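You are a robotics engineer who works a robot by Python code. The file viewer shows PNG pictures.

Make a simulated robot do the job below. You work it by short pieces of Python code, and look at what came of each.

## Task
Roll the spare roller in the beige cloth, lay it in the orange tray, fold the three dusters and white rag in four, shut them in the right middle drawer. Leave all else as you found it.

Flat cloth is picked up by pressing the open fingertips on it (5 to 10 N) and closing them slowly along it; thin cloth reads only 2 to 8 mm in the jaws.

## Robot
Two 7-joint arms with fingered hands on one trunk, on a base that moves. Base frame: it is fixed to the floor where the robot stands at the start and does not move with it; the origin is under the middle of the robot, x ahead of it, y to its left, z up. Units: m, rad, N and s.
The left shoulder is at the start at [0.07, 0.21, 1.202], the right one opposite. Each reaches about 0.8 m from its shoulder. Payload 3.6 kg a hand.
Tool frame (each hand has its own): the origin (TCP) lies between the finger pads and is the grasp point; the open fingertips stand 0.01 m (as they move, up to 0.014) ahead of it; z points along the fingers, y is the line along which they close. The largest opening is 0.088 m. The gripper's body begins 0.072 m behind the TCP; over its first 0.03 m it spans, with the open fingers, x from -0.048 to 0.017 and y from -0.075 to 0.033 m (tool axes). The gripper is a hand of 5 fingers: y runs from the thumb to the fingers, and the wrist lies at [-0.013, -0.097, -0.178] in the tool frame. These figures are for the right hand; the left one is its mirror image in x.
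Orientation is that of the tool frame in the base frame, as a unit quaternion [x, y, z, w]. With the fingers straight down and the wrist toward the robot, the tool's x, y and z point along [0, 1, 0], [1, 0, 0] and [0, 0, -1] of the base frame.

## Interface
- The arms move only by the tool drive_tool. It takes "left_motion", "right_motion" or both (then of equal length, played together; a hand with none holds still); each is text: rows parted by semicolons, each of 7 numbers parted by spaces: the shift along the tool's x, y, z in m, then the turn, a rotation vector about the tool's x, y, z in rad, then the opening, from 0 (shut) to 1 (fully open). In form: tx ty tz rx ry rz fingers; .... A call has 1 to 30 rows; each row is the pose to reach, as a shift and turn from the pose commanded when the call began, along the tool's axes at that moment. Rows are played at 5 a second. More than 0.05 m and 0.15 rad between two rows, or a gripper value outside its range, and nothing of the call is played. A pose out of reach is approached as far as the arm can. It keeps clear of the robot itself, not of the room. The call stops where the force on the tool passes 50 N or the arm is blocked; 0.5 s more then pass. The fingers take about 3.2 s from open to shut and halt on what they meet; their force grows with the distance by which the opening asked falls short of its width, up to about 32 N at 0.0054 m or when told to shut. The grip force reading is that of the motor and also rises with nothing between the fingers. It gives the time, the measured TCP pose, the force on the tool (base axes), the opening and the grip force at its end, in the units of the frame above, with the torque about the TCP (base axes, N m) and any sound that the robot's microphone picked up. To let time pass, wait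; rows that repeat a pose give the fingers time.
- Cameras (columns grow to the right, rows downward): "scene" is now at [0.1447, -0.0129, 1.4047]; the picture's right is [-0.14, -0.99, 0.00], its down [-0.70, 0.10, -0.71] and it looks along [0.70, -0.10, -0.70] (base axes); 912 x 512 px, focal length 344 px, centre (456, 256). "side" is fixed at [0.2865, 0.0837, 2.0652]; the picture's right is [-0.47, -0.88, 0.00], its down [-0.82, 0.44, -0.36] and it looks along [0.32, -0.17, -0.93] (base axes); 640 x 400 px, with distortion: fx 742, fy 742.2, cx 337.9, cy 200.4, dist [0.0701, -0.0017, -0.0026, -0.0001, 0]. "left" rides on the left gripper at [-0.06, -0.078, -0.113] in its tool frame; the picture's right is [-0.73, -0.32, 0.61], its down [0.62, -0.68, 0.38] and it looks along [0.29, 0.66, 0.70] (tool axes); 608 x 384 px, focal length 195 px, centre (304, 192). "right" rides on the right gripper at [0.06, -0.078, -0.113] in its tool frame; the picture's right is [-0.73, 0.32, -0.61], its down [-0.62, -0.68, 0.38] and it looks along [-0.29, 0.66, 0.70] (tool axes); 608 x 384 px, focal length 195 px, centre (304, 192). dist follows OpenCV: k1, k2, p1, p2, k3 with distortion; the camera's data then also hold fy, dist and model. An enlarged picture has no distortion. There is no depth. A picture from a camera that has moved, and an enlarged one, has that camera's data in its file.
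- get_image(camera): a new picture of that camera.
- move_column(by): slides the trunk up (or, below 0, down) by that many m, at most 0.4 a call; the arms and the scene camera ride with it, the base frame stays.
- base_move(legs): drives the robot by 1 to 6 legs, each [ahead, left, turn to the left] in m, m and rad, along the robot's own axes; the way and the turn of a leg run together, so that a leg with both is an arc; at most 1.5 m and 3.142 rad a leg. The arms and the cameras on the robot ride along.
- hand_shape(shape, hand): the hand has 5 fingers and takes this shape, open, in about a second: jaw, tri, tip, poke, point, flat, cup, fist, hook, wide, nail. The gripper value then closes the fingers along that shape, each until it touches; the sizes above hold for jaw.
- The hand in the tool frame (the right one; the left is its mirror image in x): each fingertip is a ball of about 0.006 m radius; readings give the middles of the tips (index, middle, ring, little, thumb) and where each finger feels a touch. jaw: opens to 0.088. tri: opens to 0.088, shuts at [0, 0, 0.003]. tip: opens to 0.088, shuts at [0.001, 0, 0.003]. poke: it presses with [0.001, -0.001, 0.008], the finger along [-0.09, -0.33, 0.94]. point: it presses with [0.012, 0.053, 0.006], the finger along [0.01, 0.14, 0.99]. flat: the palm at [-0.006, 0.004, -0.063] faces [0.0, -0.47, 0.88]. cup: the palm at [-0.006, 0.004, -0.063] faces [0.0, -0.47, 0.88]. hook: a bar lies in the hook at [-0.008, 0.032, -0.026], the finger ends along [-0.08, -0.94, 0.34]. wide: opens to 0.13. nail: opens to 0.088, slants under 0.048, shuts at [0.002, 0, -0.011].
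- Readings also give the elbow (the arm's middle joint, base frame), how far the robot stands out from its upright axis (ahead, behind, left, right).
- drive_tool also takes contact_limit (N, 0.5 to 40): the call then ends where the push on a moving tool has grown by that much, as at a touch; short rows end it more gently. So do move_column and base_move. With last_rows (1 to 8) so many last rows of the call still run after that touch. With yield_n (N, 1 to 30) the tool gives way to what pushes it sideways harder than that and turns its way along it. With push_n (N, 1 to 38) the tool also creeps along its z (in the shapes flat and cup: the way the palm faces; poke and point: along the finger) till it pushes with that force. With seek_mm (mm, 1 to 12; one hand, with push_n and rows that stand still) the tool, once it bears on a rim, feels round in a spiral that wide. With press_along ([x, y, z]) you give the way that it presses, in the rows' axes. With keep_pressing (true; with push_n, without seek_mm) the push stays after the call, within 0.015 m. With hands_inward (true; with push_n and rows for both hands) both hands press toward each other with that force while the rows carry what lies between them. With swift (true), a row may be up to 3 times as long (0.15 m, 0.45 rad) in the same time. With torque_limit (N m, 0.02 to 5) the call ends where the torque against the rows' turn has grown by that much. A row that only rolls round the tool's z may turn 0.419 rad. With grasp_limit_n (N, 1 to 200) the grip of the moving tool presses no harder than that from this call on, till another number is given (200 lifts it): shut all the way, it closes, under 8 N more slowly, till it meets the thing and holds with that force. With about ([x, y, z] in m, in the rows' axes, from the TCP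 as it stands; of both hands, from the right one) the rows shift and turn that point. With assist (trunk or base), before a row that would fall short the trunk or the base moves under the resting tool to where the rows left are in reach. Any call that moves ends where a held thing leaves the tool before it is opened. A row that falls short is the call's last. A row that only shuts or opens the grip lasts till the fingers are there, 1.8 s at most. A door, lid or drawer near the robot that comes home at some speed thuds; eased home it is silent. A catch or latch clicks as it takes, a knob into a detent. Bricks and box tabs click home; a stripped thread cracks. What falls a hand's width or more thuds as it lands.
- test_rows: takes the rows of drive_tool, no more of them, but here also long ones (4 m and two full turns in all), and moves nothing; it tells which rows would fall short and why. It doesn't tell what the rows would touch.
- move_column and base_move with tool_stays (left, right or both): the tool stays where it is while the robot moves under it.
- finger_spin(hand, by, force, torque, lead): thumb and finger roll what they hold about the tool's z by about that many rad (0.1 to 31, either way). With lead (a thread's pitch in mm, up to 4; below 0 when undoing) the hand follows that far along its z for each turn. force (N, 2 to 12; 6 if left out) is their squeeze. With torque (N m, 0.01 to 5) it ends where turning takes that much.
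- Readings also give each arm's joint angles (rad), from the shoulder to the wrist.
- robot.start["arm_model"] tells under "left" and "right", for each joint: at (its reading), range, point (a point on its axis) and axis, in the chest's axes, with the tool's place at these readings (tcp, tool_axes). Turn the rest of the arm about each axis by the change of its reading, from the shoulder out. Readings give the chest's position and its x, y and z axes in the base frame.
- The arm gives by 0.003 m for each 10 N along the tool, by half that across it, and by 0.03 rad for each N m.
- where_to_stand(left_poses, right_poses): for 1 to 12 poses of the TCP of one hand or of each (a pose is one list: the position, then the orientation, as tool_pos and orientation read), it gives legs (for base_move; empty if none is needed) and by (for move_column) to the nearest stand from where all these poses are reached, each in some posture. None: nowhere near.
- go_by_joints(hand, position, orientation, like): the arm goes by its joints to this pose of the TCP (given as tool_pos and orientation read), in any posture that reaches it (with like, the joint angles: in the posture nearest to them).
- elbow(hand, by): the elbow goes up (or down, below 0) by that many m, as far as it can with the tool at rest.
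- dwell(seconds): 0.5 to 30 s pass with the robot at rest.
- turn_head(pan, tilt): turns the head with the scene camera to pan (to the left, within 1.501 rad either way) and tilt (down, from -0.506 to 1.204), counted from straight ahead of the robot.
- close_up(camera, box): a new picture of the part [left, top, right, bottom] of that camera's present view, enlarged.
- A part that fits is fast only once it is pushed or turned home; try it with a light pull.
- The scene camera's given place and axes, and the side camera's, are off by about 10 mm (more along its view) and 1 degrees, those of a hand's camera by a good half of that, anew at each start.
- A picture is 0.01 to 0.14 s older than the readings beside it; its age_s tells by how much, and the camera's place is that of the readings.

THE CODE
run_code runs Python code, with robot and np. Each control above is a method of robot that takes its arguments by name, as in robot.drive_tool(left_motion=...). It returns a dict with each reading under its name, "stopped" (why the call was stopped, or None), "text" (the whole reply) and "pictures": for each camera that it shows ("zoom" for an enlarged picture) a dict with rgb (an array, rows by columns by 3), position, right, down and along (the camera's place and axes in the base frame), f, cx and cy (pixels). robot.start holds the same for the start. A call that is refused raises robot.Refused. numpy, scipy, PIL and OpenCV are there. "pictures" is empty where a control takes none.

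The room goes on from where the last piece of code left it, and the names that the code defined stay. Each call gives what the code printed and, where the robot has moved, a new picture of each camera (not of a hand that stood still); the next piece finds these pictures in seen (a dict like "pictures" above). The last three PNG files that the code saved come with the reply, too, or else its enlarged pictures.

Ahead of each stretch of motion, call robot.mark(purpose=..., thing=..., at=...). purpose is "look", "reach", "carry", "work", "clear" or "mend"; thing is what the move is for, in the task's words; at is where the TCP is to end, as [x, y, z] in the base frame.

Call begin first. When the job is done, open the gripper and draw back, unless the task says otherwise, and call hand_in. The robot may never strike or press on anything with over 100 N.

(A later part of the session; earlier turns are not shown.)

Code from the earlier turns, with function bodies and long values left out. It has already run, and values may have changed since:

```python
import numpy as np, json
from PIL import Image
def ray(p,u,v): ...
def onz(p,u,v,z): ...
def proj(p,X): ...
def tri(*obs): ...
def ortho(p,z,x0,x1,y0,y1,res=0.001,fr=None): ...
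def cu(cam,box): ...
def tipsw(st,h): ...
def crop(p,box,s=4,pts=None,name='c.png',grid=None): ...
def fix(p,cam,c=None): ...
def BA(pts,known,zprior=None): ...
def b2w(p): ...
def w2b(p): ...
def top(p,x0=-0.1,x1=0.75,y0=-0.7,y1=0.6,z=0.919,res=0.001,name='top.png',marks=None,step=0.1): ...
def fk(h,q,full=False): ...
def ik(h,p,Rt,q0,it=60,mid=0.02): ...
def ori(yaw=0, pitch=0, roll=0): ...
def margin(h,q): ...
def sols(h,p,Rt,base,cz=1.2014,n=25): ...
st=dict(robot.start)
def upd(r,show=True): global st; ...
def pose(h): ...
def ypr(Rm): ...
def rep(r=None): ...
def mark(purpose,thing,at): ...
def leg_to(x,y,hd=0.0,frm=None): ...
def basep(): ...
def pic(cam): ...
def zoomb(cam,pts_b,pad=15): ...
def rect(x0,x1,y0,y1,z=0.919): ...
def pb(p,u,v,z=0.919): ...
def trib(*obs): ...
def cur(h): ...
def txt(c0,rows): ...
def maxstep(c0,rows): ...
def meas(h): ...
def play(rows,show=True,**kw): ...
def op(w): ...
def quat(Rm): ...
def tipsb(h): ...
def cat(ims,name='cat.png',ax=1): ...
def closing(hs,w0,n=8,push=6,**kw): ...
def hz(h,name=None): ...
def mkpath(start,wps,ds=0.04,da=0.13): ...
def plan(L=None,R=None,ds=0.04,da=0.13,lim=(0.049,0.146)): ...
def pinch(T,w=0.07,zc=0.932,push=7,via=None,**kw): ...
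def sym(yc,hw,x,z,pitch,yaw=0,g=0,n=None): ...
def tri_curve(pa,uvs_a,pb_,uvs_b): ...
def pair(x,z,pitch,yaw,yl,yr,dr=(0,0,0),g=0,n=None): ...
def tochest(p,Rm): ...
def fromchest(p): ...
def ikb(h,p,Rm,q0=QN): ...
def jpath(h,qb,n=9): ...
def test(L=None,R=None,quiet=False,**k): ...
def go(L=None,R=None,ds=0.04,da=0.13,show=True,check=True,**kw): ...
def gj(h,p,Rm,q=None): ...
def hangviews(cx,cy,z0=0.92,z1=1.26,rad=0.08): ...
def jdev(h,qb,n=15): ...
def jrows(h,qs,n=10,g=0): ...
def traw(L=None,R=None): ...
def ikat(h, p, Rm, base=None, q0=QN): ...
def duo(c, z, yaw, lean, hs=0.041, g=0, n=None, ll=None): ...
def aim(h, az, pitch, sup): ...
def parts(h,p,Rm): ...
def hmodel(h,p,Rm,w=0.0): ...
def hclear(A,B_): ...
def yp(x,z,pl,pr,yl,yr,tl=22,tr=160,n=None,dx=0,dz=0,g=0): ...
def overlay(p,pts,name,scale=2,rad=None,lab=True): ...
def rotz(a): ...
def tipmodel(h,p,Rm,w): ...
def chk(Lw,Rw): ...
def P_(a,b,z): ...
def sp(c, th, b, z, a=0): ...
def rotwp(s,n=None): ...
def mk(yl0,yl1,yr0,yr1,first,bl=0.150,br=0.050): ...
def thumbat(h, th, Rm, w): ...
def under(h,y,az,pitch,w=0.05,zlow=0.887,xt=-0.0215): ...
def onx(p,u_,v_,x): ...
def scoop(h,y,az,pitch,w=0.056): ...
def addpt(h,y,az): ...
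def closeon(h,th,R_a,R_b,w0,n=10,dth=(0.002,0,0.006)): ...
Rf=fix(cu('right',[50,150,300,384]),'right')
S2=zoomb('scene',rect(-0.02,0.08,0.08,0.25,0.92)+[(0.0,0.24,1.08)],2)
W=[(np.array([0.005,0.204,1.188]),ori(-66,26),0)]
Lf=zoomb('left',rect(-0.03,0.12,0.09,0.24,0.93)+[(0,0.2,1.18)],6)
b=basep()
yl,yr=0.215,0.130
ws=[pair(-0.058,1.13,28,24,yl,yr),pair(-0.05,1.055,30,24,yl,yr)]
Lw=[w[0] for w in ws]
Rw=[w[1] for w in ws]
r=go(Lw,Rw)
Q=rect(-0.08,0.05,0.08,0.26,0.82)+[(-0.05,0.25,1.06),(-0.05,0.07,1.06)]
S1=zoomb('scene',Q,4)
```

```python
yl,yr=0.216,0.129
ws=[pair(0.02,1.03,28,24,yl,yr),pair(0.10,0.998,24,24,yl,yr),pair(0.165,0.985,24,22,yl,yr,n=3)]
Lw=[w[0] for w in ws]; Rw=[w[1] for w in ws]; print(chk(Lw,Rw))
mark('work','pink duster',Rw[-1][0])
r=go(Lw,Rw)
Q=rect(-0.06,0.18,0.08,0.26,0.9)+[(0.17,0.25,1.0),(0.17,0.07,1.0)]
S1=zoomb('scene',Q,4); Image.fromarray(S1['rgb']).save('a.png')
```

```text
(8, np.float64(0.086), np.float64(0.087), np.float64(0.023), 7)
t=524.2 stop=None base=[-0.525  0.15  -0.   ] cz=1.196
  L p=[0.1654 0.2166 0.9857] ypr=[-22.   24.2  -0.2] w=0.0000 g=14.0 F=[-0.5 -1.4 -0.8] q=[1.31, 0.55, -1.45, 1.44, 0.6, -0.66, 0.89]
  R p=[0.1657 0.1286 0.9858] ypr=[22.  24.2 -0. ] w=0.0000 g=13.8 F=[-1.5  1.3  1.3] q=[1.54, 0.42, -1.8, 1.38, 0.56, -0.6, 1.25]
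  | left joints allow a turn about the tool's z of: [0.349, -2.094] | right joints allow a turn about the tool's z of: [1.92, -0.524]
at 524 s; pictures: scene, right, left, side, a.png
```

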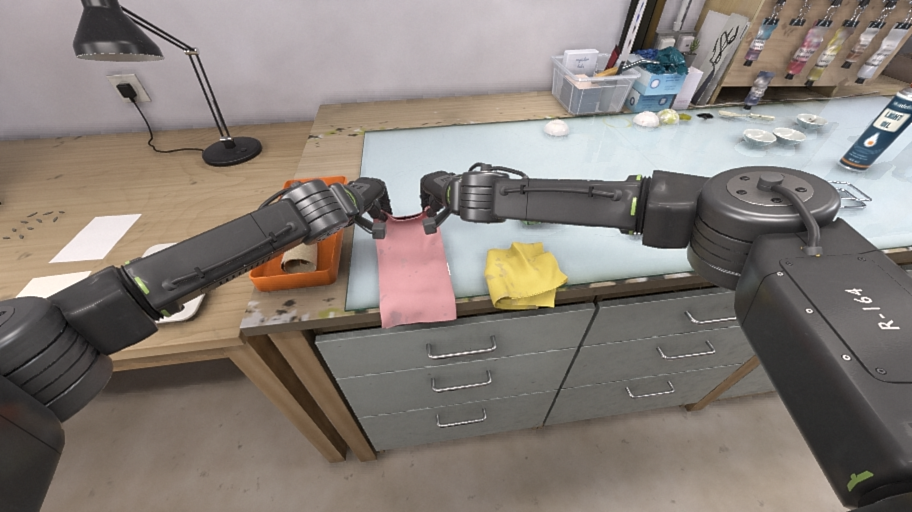

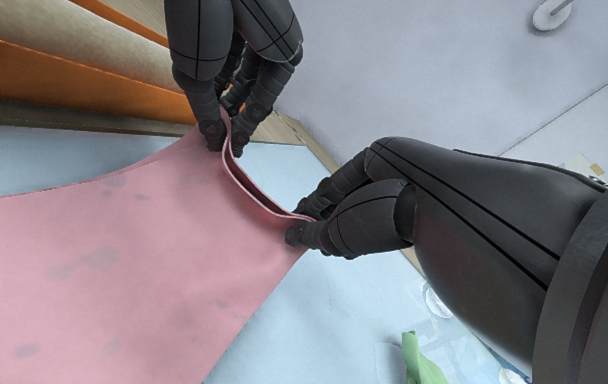

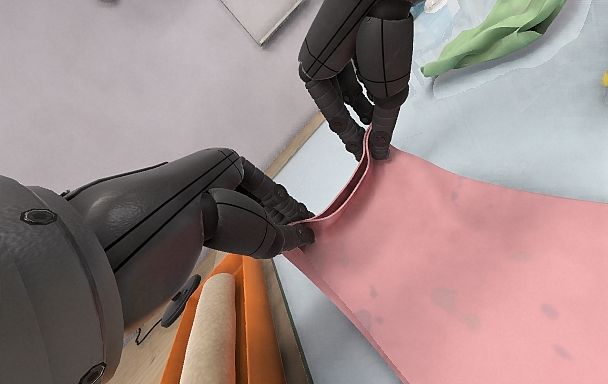

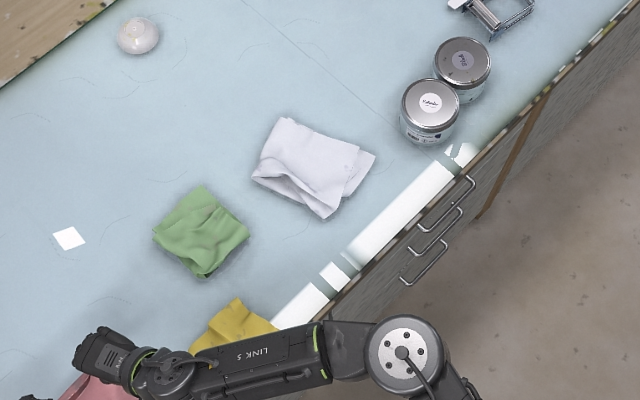

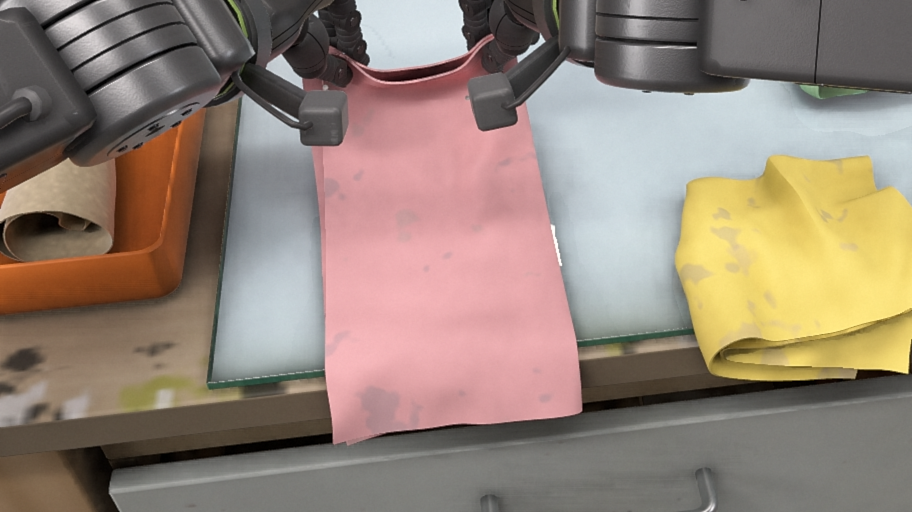

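```python
ws=[pair(0.196,0.985,26,22,yl,yr,n=2),pair(0.165,1.012,27,22,yl,yr,n=2),pair(0.11,1.022,30,23,yl,yr,n=2),pair(0.055,1.003,35,24,yl,yr,n=2),pair(0.022,0.972,40,24,yl,yr,n=2)]
Lw=[w[0] for w in ws]; Rw=[w[1] for w in ws]; print(chk(Lw,Rw))
mark('work','pink duster',Rw[-1][0])
r=go(Lw,Rw)
Q=rect(-0.06,0.14,0.08,0.26,0.91)
S1=zoomb('scene',Q,4); Image.fromarray(S1['rgb']).save('a.png')
Lf=fix(cu('left',[270,120,470,330]),'left'); Rf=fix(cu('right',[138,120,338,330]),'right'); cat([Lf,Rf],'b.png')
```

```text
(10, np.float64(0.087), np.float64(0.087), np.float64(0.024), 0)
t=527.0 stop=None base=[-0.526  0.15  -0.   ] cz=1.197
  L p=[0.022  0.2159 0.9721] ypr=[-24.2  39.8   0.5] w=0.0000 g=14.1 F=[-0.5  0.6 -0.1] q=[0.9, 0.83, -1.31, 2.1, -0.19, -0.82, 1.34]
  R p=[0.0218 0.1293 0.972 ] ypr=[23.5 40.   0.2] w=0.0000 g=14.1 F=[-0.5  0.8  2.3] q=[1.25, 0.7, -1.72, 2.05, -0.25, -0.98, 1.65]
  | left joints allow a turn about the tool's z of: [5.411, -1.047] | right joints allow a turn about the tool's z of: [0.524, -5.585]
at 527 s; pictures: scene, right, left, side, a.png, b.png
```

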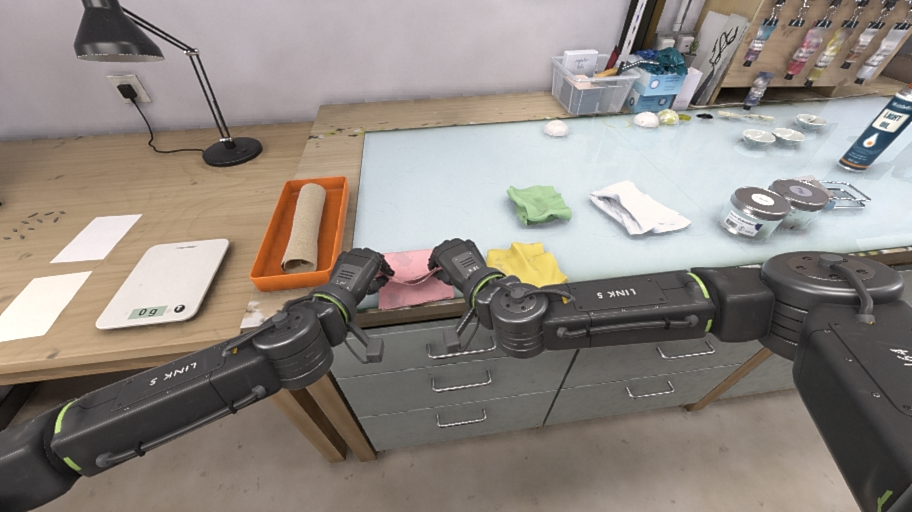

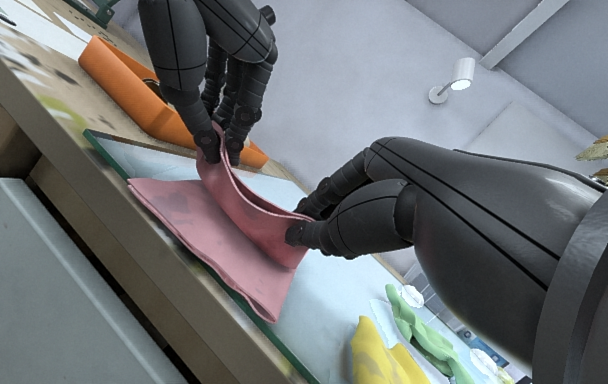

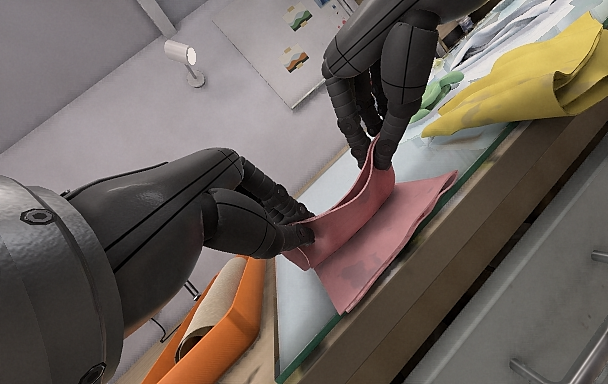

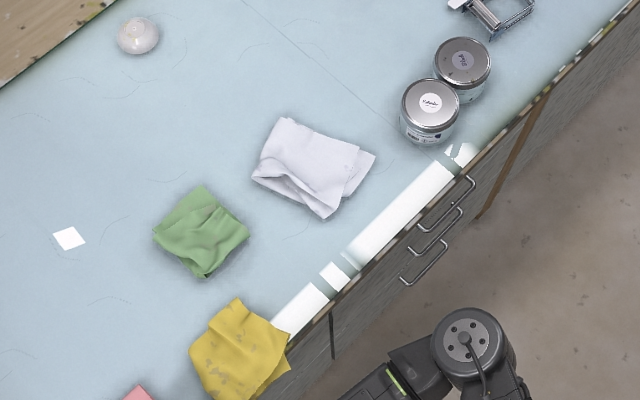

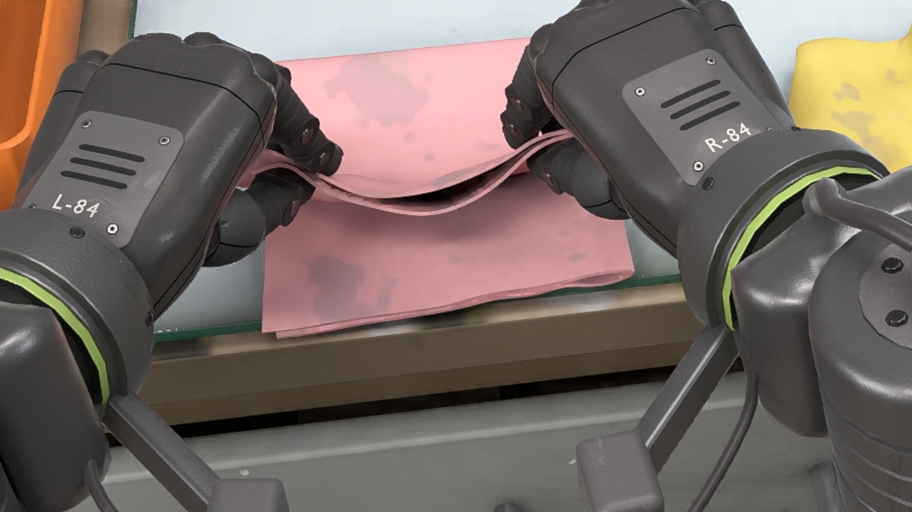

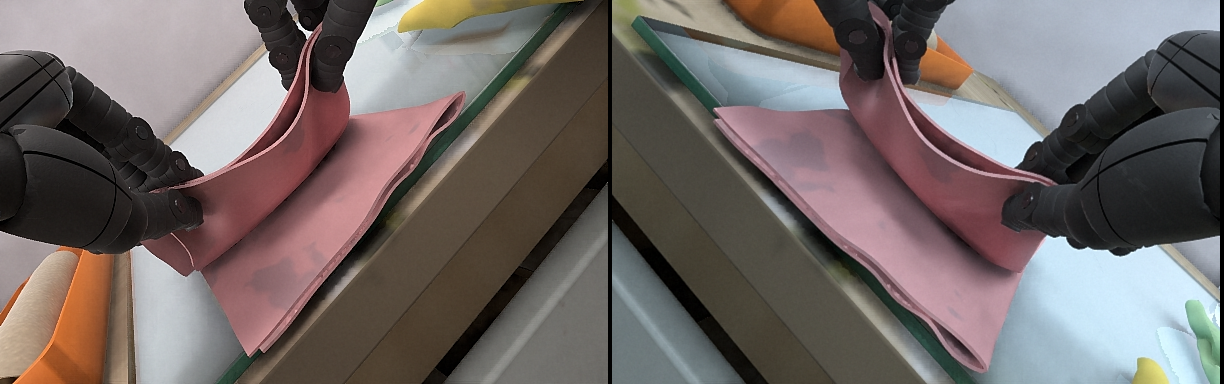

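```python
a=trib((S1,262,332),(Lf,245,352),(Rf,714-612,108)); b_=trib((S1,634,275),(Lf,465,94),(Rf,986-612,372)); print(a,b_)
xe=(a[0][0]+b_[0][0])/2; yc=(a[0][1]+b_[0][1])/2; print(xe,yc)
yl,yr=yc+0.0425,yc-0.0435
ws=[pair(xe+0.014,0.950,43,24,yl,yr,n=2),pair(xe+0.006,0.941,44,24,yl,yr,n=2),pair(xe-0.010,0.939,45,24,yl,yr,n=2)]
Lw=[w[0] for w in ws]; Rw=[w[1] for w in ws]
mark('work','pink duster',Rw[-1][0])
r=go(Lw,Rw)
S1=zoomb('scene',Q,4); Image.fromarray(S1['rgb']).save('a.png')
Lf=fix(cu('left',[270,120,470,330]),'left'); Rf=fix(cu('right',[138,120,338,330]),'right'); cat([Lf,Rf],'b.png')
```

```text
(array([-0.0102,  0.2326,  0.9255]), [0.0007, 0.0009, 0.0005]) (array([-0.0045,  0.1052,  0.9269]), [0.0014, 0.0008, 0.0007])
-0.007353563021287858 0.16889391623793815
t=528.7 stop=None base=[-0.526  0.15  -0.   ] cz=1.197
  L p=[-0.0172  0.2116  0.9392] ypr=[-24.2  44.9  -0. ] w=0.0000 g=13.9 F=[-1.1  0.5  0.6] q=[0.69, 0.84, -1.29, 2.14, -0.54, -0.82, 1.49]
  R p=[-0.0175  0.125   0.9389] ypr=[24.2 44.8 -0.1] w=0.0000 g=14.0 F=[-0.4  0.4  2.1] q=[1.09, 0.73, -1.76, 2.11, -0.55, -1.04, 1.75]
  | left joints allow a turn about the tool's z of: [4.887, -1.396] | right joints allow a turn about the tool's z of: [1.222, -4.887]
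at 529 s; pictures: scene, right, left, side, a.png, b.png
```

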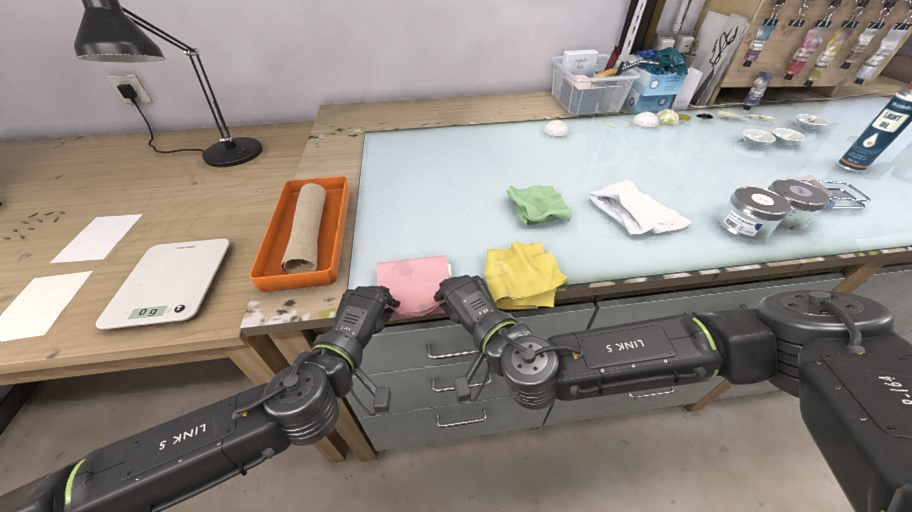

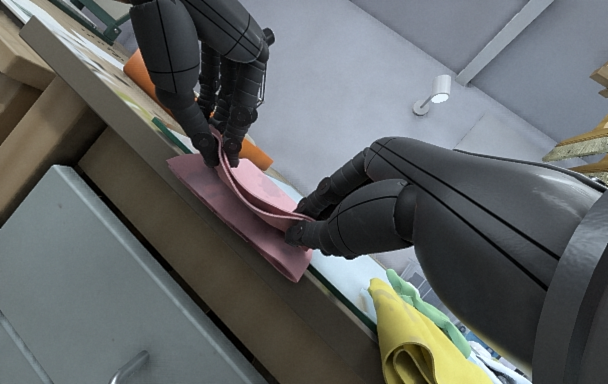

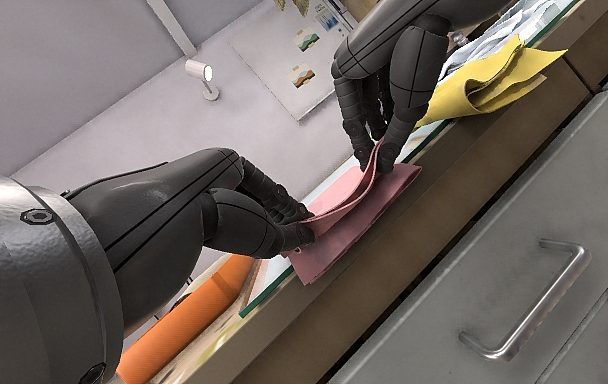

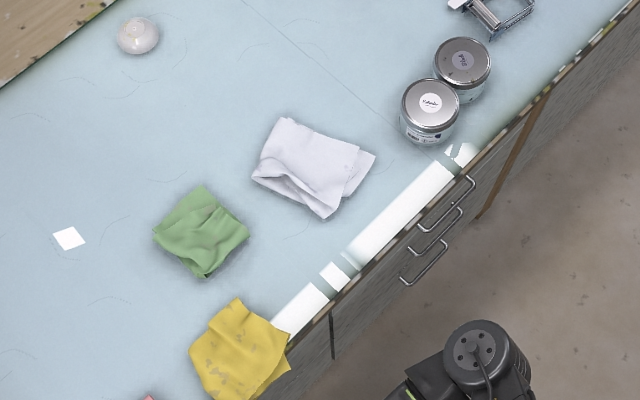

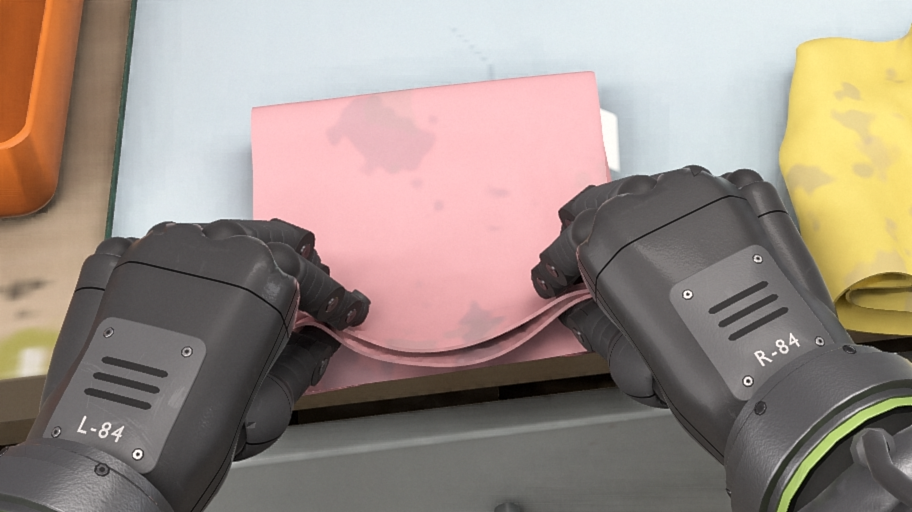

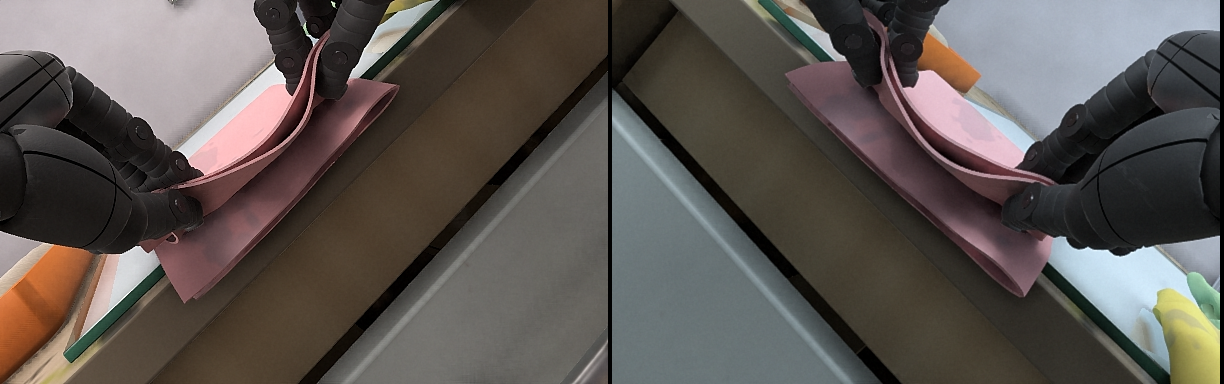

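```python
g=op(0.02)
pl,Rl=meas('left')[:2]; pr,Rr_=meas('right')[:2]
mark('clear','pink duster',(0.05,0.04,1.06))
r=go([(pl+[0,0,0.002],Rl,g,1),(pl+[0,0,0.002],Rl,g,1)],[(pr+[0,0,0.002],Rr_,g,1),(pr+[0,0,0.002],Rr_,g,1)],show=False); print(st['left_width'],st['right_width'])
Lw=[(pl+[-0.04,0.012,0.004],Rl,g,3),(np.array([-0.045,0.24,1.0]),ori(-24,30),g),(np.array([0.10,0.26,1.05]),ori(-25,5),0)]
Rw=[(pr+[-0.04,-0.012,0.004],Rr_,g,3),(np.array([-0.045,0.09,1.0]),ori(24,30),g),(np.array([0.07,0.035,1.05]),ori(25,5),0)]
r=go(Lw,Rw)
S1=zoomb('scene',Q,4); Image.fromarray(S1['rgb']).save('a.png')
Sd=zoomb('side',rect(0.07,0.32,-0.45,-0.03),4); top(Sd,0.05,0.33,-0.5,-0.02,z=0.93,res=0.0004,name='b.png',step=0.05)
S2=zoomb('scene',rect(0.07,0.32,-0.45,-0.03),4); Image.fromarray(S2['rgb']).save('c.png')
```

```text
0.0199 0.0193
t=533.5 stop=None base=[-0.525  0.15  -0.   ] cz=1.195
  L p=[0.1008 0.2598 1.0492] ypr=[-24.7   5.2  -0.3] w=0.0000 g=2.7 F=[ 0.1 -0.3  0. ] q=[1.44, 0.66, -1.31, 1.59, 1.12, -1.09, 0.52]
  R p=[0.0702 0.0342 1.0505] ypr=[24.9  5.2  0.1] w=0.0000 g=2.8 F=[-0.9 -0.   0.2] q=[1.76, 0.75, -1.74, 1.74, 1.24, -0.9, 0.72]
  | left joints allow a turn about the tool's z of: [1.222, -1.745] | right joints allow a turn about the tool's z of: [1.92, -1.396]
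at 535 s; pictures: scene, right, left, side, a.png, b.png, c.png
```

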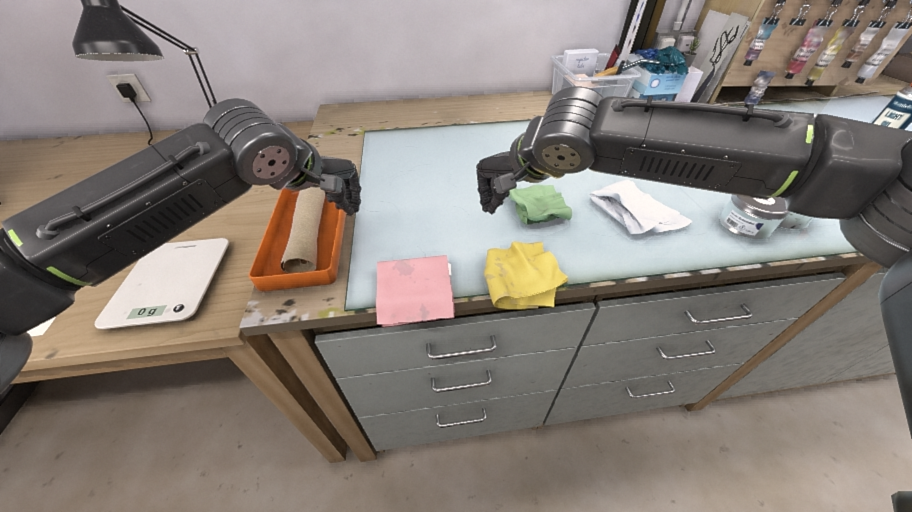

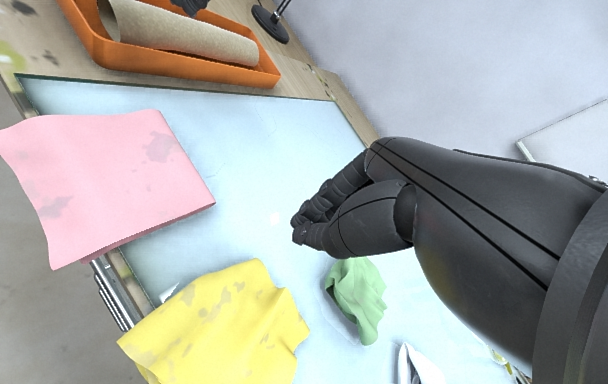

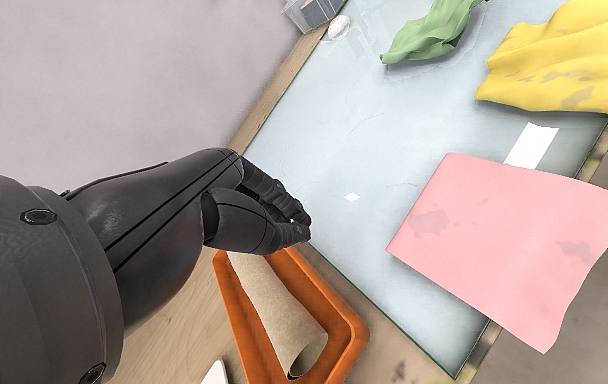

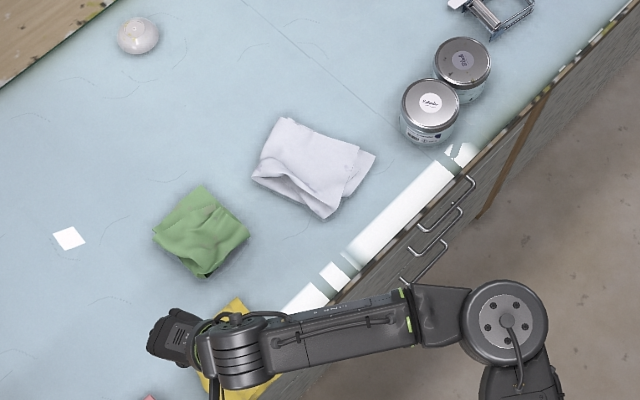

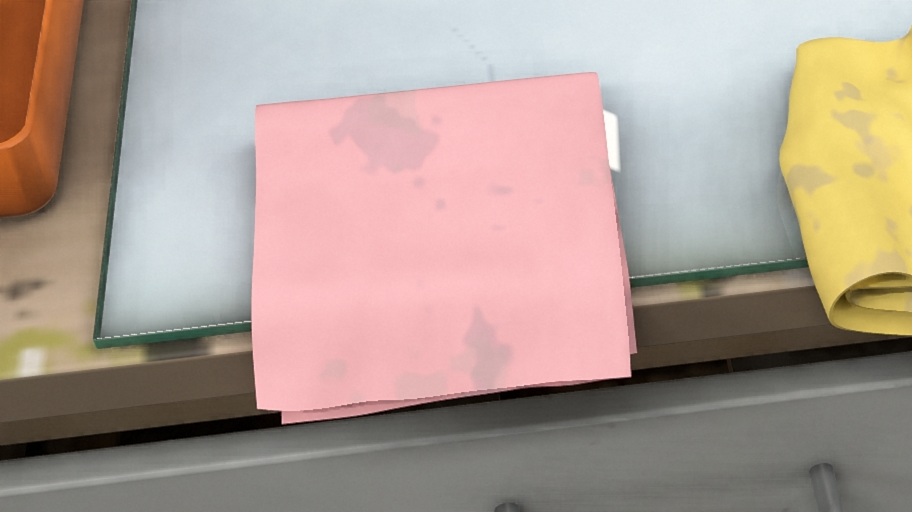

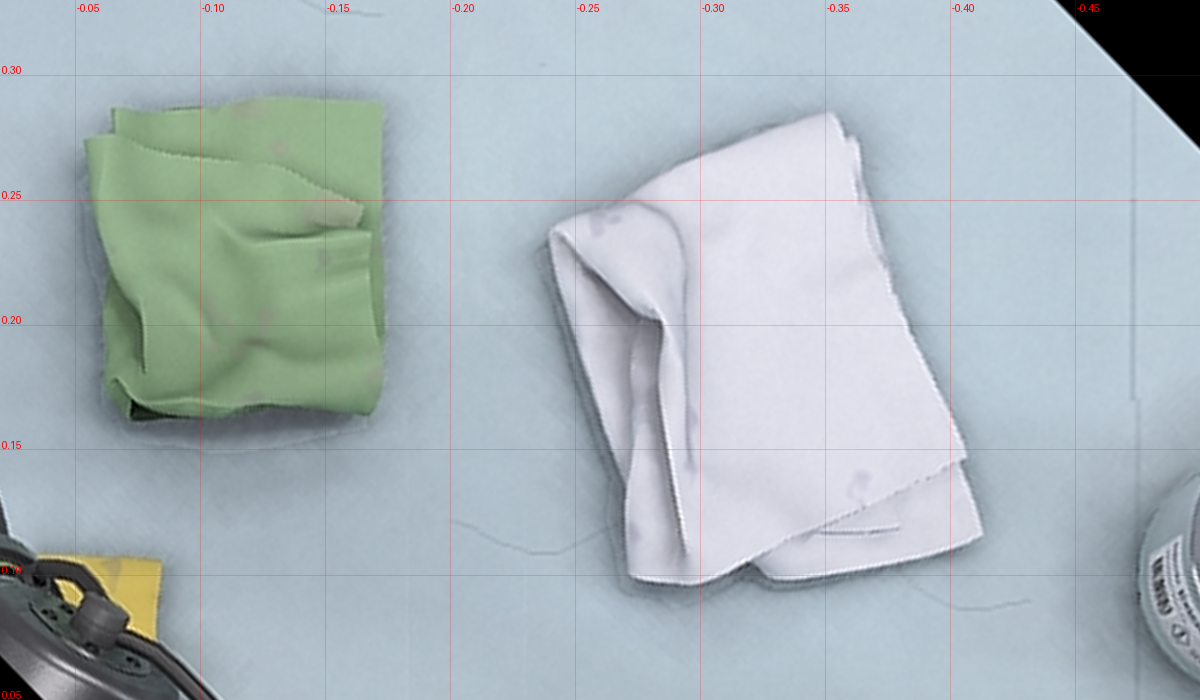

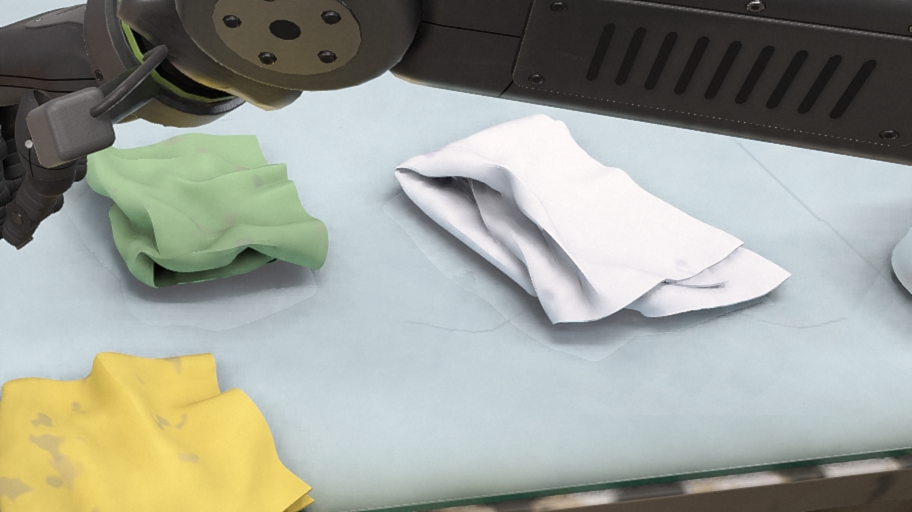

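```python
mark('reach','green duster and white rag',pose('right')[0]+[0.055,-0.37,0])
r=robot.base_move(legs=[leg_to(-0.47,-0.22)]); upd(r)
G=rect(0.15,0.3,-0.19,-0.04)+[(0.2,-0.1,0.96)]; Wr=rect(0.08,0.3,-0.43,-0.23)
Lg=zoomb('left',G,4); Rg_=zoomb('right',G,4); Rw_=zoomb('right',Wr,4); Sg=zoomb('scene',G,4); Sw=zoomb('scene',Wr,4)
cat([Lg,Rg_],'a.png'); cat([Sg,Sw],'b.png',ax=0); Image.fromarray(Rw_['rgb']).save('c.png')
```

```text
t=537.9 stop=None base=[-0.471 -0.219  0.   ] cz=1.195
  L p=[ 0.1544 -0.1085  1.0494] ypr=[-24.7   5.4  -0.5] w=0.0000 g=2.8 F=[ 0.4  0.5 -0.4] q=[1.44, 0.66, -1.31, 1.59, 1.12, -1.09, 0.53]
  R p=[ 0.1239 -0.334   1.0512] ypr=[24.9  5.2 -0.1] w=0.0000 g=3.1 F=[-1.1 -0.3  0.4] q=[1.76, 0.75, -1.74, 1.74, 1.24, -0.9, 0.72]
at 539 s; pictures: scene, right, left, side, a.png, b.png, c.png
```

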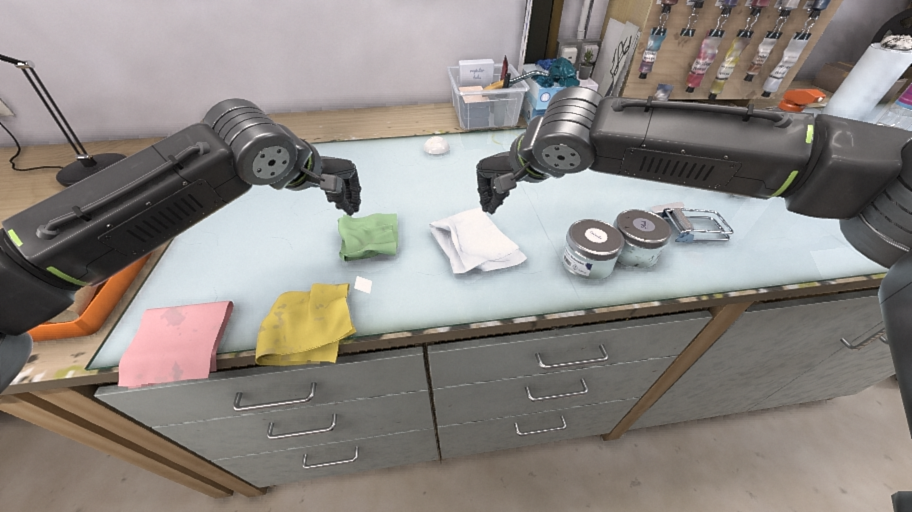

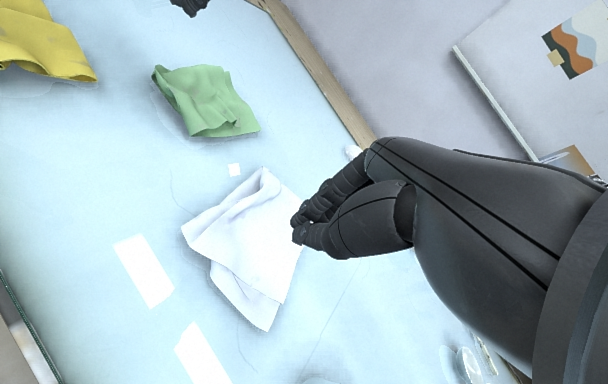

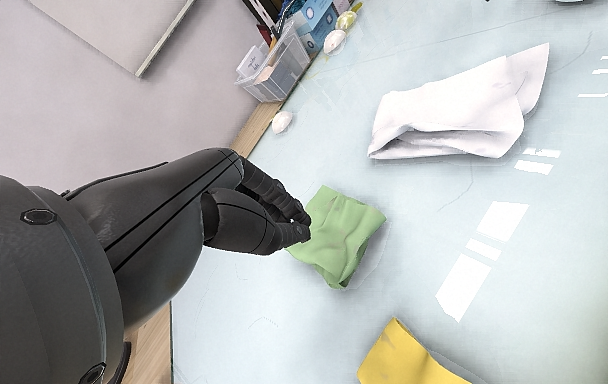

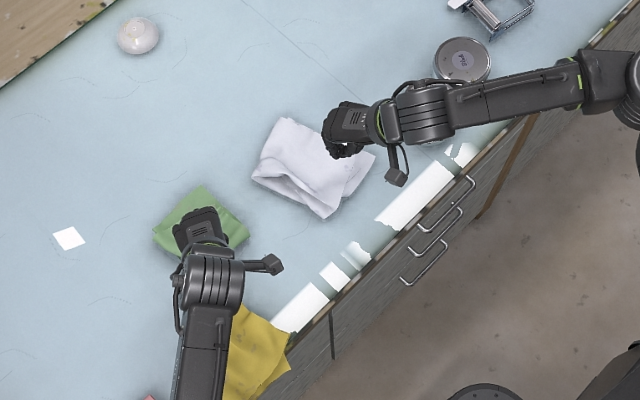

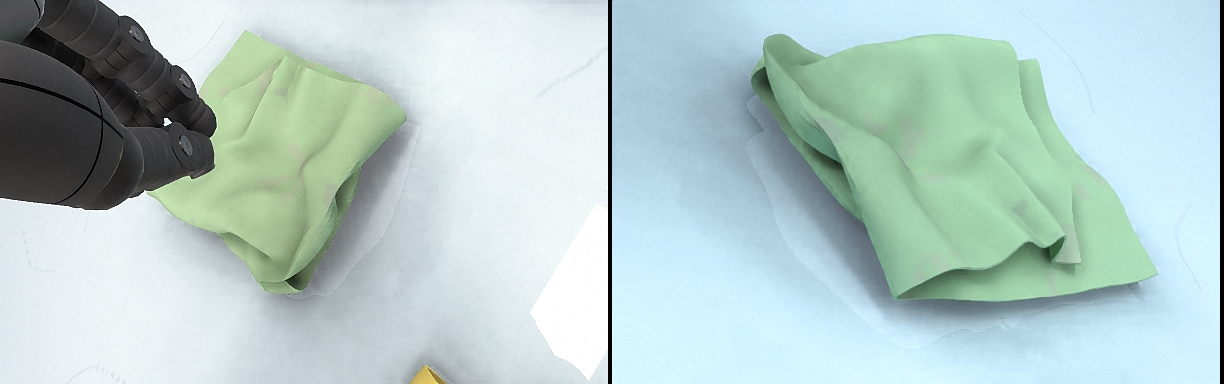

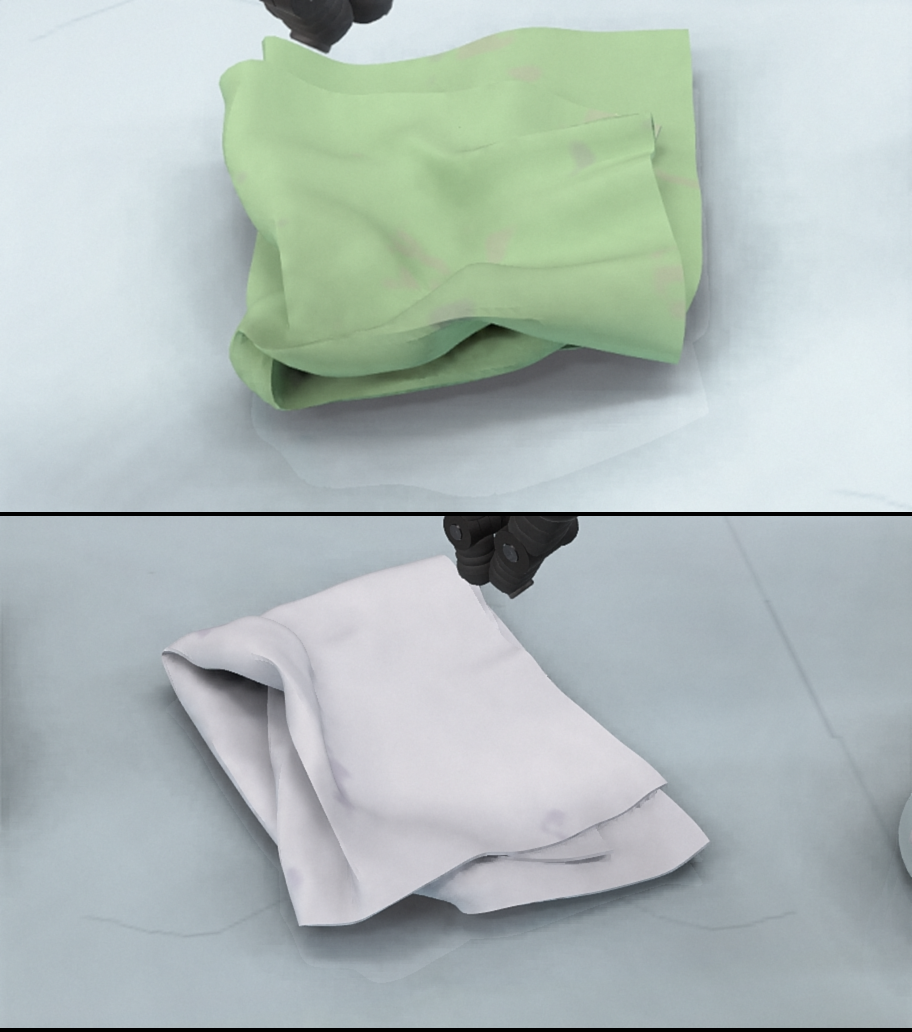

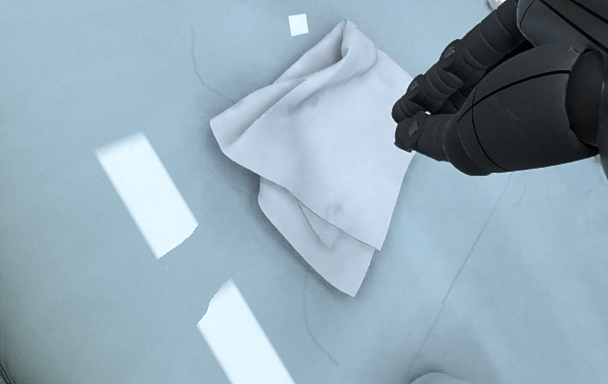

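```python
zp=0.936
La=[(np.array([0.218,-0.113,0.99]),ori(-4,0),0),(np.array([0.225,-0.113,0.942]),ori(0,0),0,4)]
Lb=[(np.array([0.225,-0.113,zp]),ori(0,0),0,3),(np.array([0.19,-0.143,zp]),ori(-18,0),0),(np.array([0.16,-0.16,zp]),ori(-55,0),0),(np.array([0.125,-0.172,zp]),ori(-86,0),0),(np.array([0.032,-0.176,zp]),ori(-91,0),0,4)]
assert test(L=La+Lb)
mark('mend','green duster',Lb[-1][0])
r=go(L=La,show=False)
r=go(L=Lb,push_n=3,check=False)
Q=rect(-0.05,0.12,-0.26,-0.09,0.92)
S1=zoomb('scene',Q,4); Image.fromarray(S1['rgb']).save('a.png'); Rg_=zoomb('right',Q,4); Lg=zoomb('left',Q,4); cat([Lg,Rg_],'b.png')
```

```text
28 rows: every row is in reach
t=548.6 stop=None base=[-0.471 -0.222  0.   ] cz=1.195
  L p=[ 0.0323 -0.1754  0.933 ] ypr=[-90.8  -0.    0.5] w=0.0000 g=13.3 F=[ 1.  -0.5  3.7] q=[1.13, 0.59, -1.21, 1.6, 1.61, -1.17, -0.72]
  R p=[ 0.1245 -0.3367  1.0505] ypr=[24.9  5.2  0.1] w=0.0000 g=2.6 F=[-0.7  0.   0.5] q=[1.76, 0.75, -1.74, 1.74, 1.24, -0.9, 0.72]
  | left joints allow a turn about the tool's z of: [1.047, -3.316]
at 550 s; pictures: scene, left, side, a.png, b.png
```

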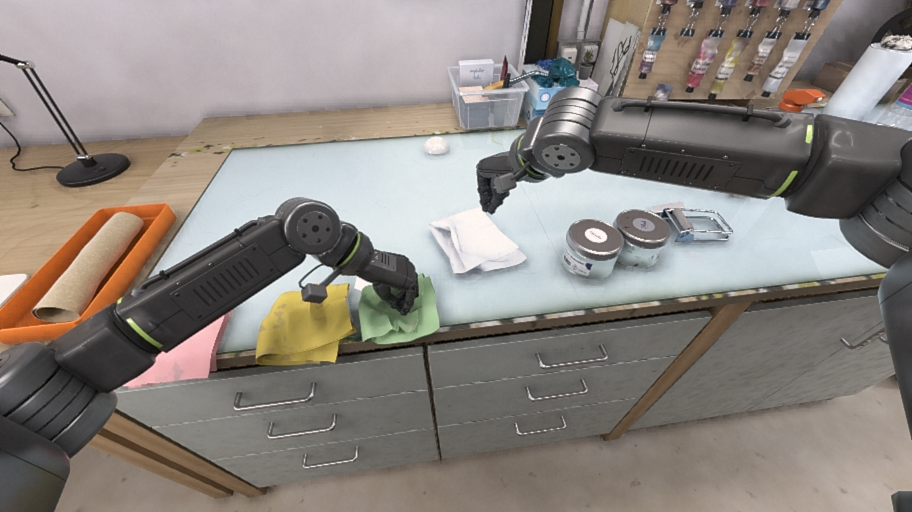

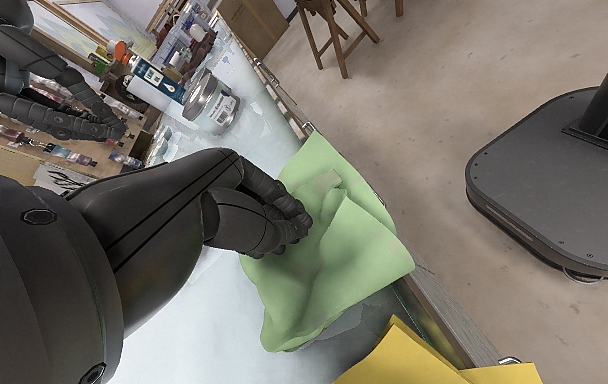

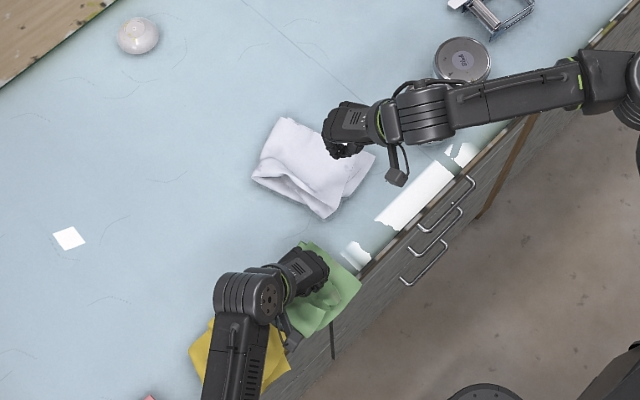

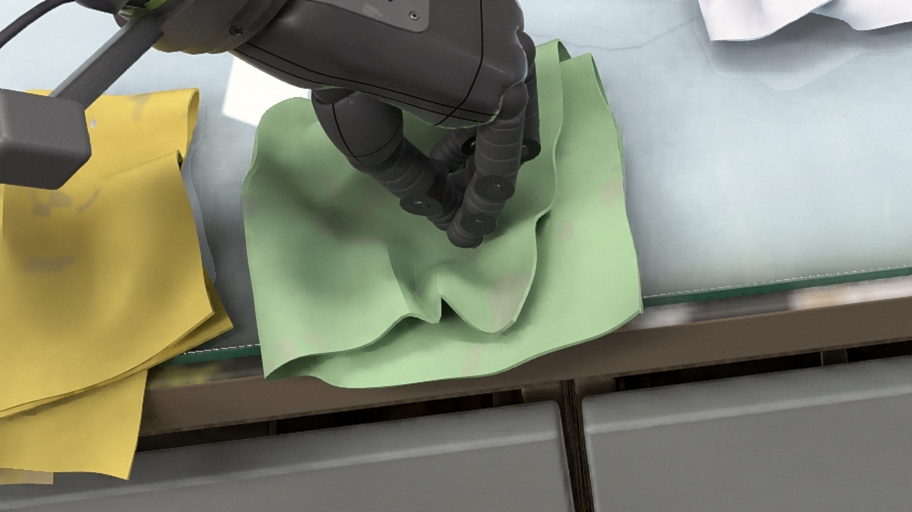

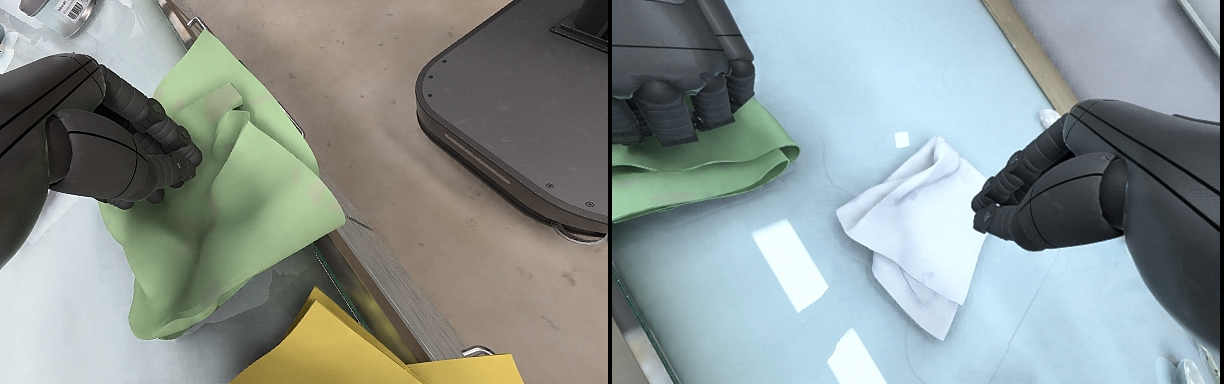

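```python
mark('mend','green duster',(0.019,-0.187,0.933))
r=go(L=[(np.array([0.019,-0.187,0.933]),ori(-91,0),0,2)],push_n=3,show=False)
az=25
Lw=[(np.array([0.015,-0.18,0.985]),ori(-86,3),op(0.01)),(np.array([-0.03,-0.145,0.985]),ori(-52,25),op(0.035)),(thumbat('left',(-0.062,-0.13,0.905),ori(-az,55),0.045),ori(-az,55),op(0.045))]
Rw=[(np.array([0.07,-0.31,1.03]),ori(25,12),op(0.01)),(np.array([-0.01,-0.26,0.995]),ori(25,28),op(0.02)),(thumbat('right',(-0.058,-0.225,0.93),ori(az,45),0.026),ori(az,45),op(0.026))]
print(chk(Lw,Rw))
mark('reach','green duster',Lw[-1][0])
r=go(Lw,Rw)
Q=rect(-0.05,0.11,-0.27,-0.10,0.92)
S1=zoomb('scene',Q,4); Image.fromarray(S1['rgb']).save('a.png'); Q2=rect(-0.035,0.05,-0.26,-0.11,0.91)+[(0,-0.2,0.96)]
Rg_=zoomb('right',Q2,4); Lg=zoomb('left',Q2,4); Image.fromarray(Lg['rgb']).resize((1216,768)).save('b.png'); Image.fromarray(Rg_['rgb']).resize((1216,768)).save('c.png')
```

```text
(14, np.float64(0.085), np.float64(0.179), np.float64(0.056), 13)
t=554.8 stop=None base=[-0.473 -0.221  0.   ] cz=1.195
  L p=[-0.0488 -0.1369  0.9291] ypr=[-24.8  54.8  -0. ] w=0.0445 g=0.0 F=[-1.8  0.  -0.2] q=[-0.33, 0.49, -0.42, 2.28, -0.61, -0.25, 0.88]
  R p=[-0.0473 -0.2197  0.9454] ypr=[25.1 45.  -0.3] w=0.0263 g=0.1 F=[-1.   0.6  2.4] q=[1.0, 0.67, -1.81, 2.32, -0.62, -1.3, 1.63]
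  | left joints allow a turn about the tool's z of: [1.92, -0.698] | right joints allow a turn about the tool's z of: [1.222, -3.316]
at 555 s; pictures: scene, right, left, side, a.png, b.png, c.png
```

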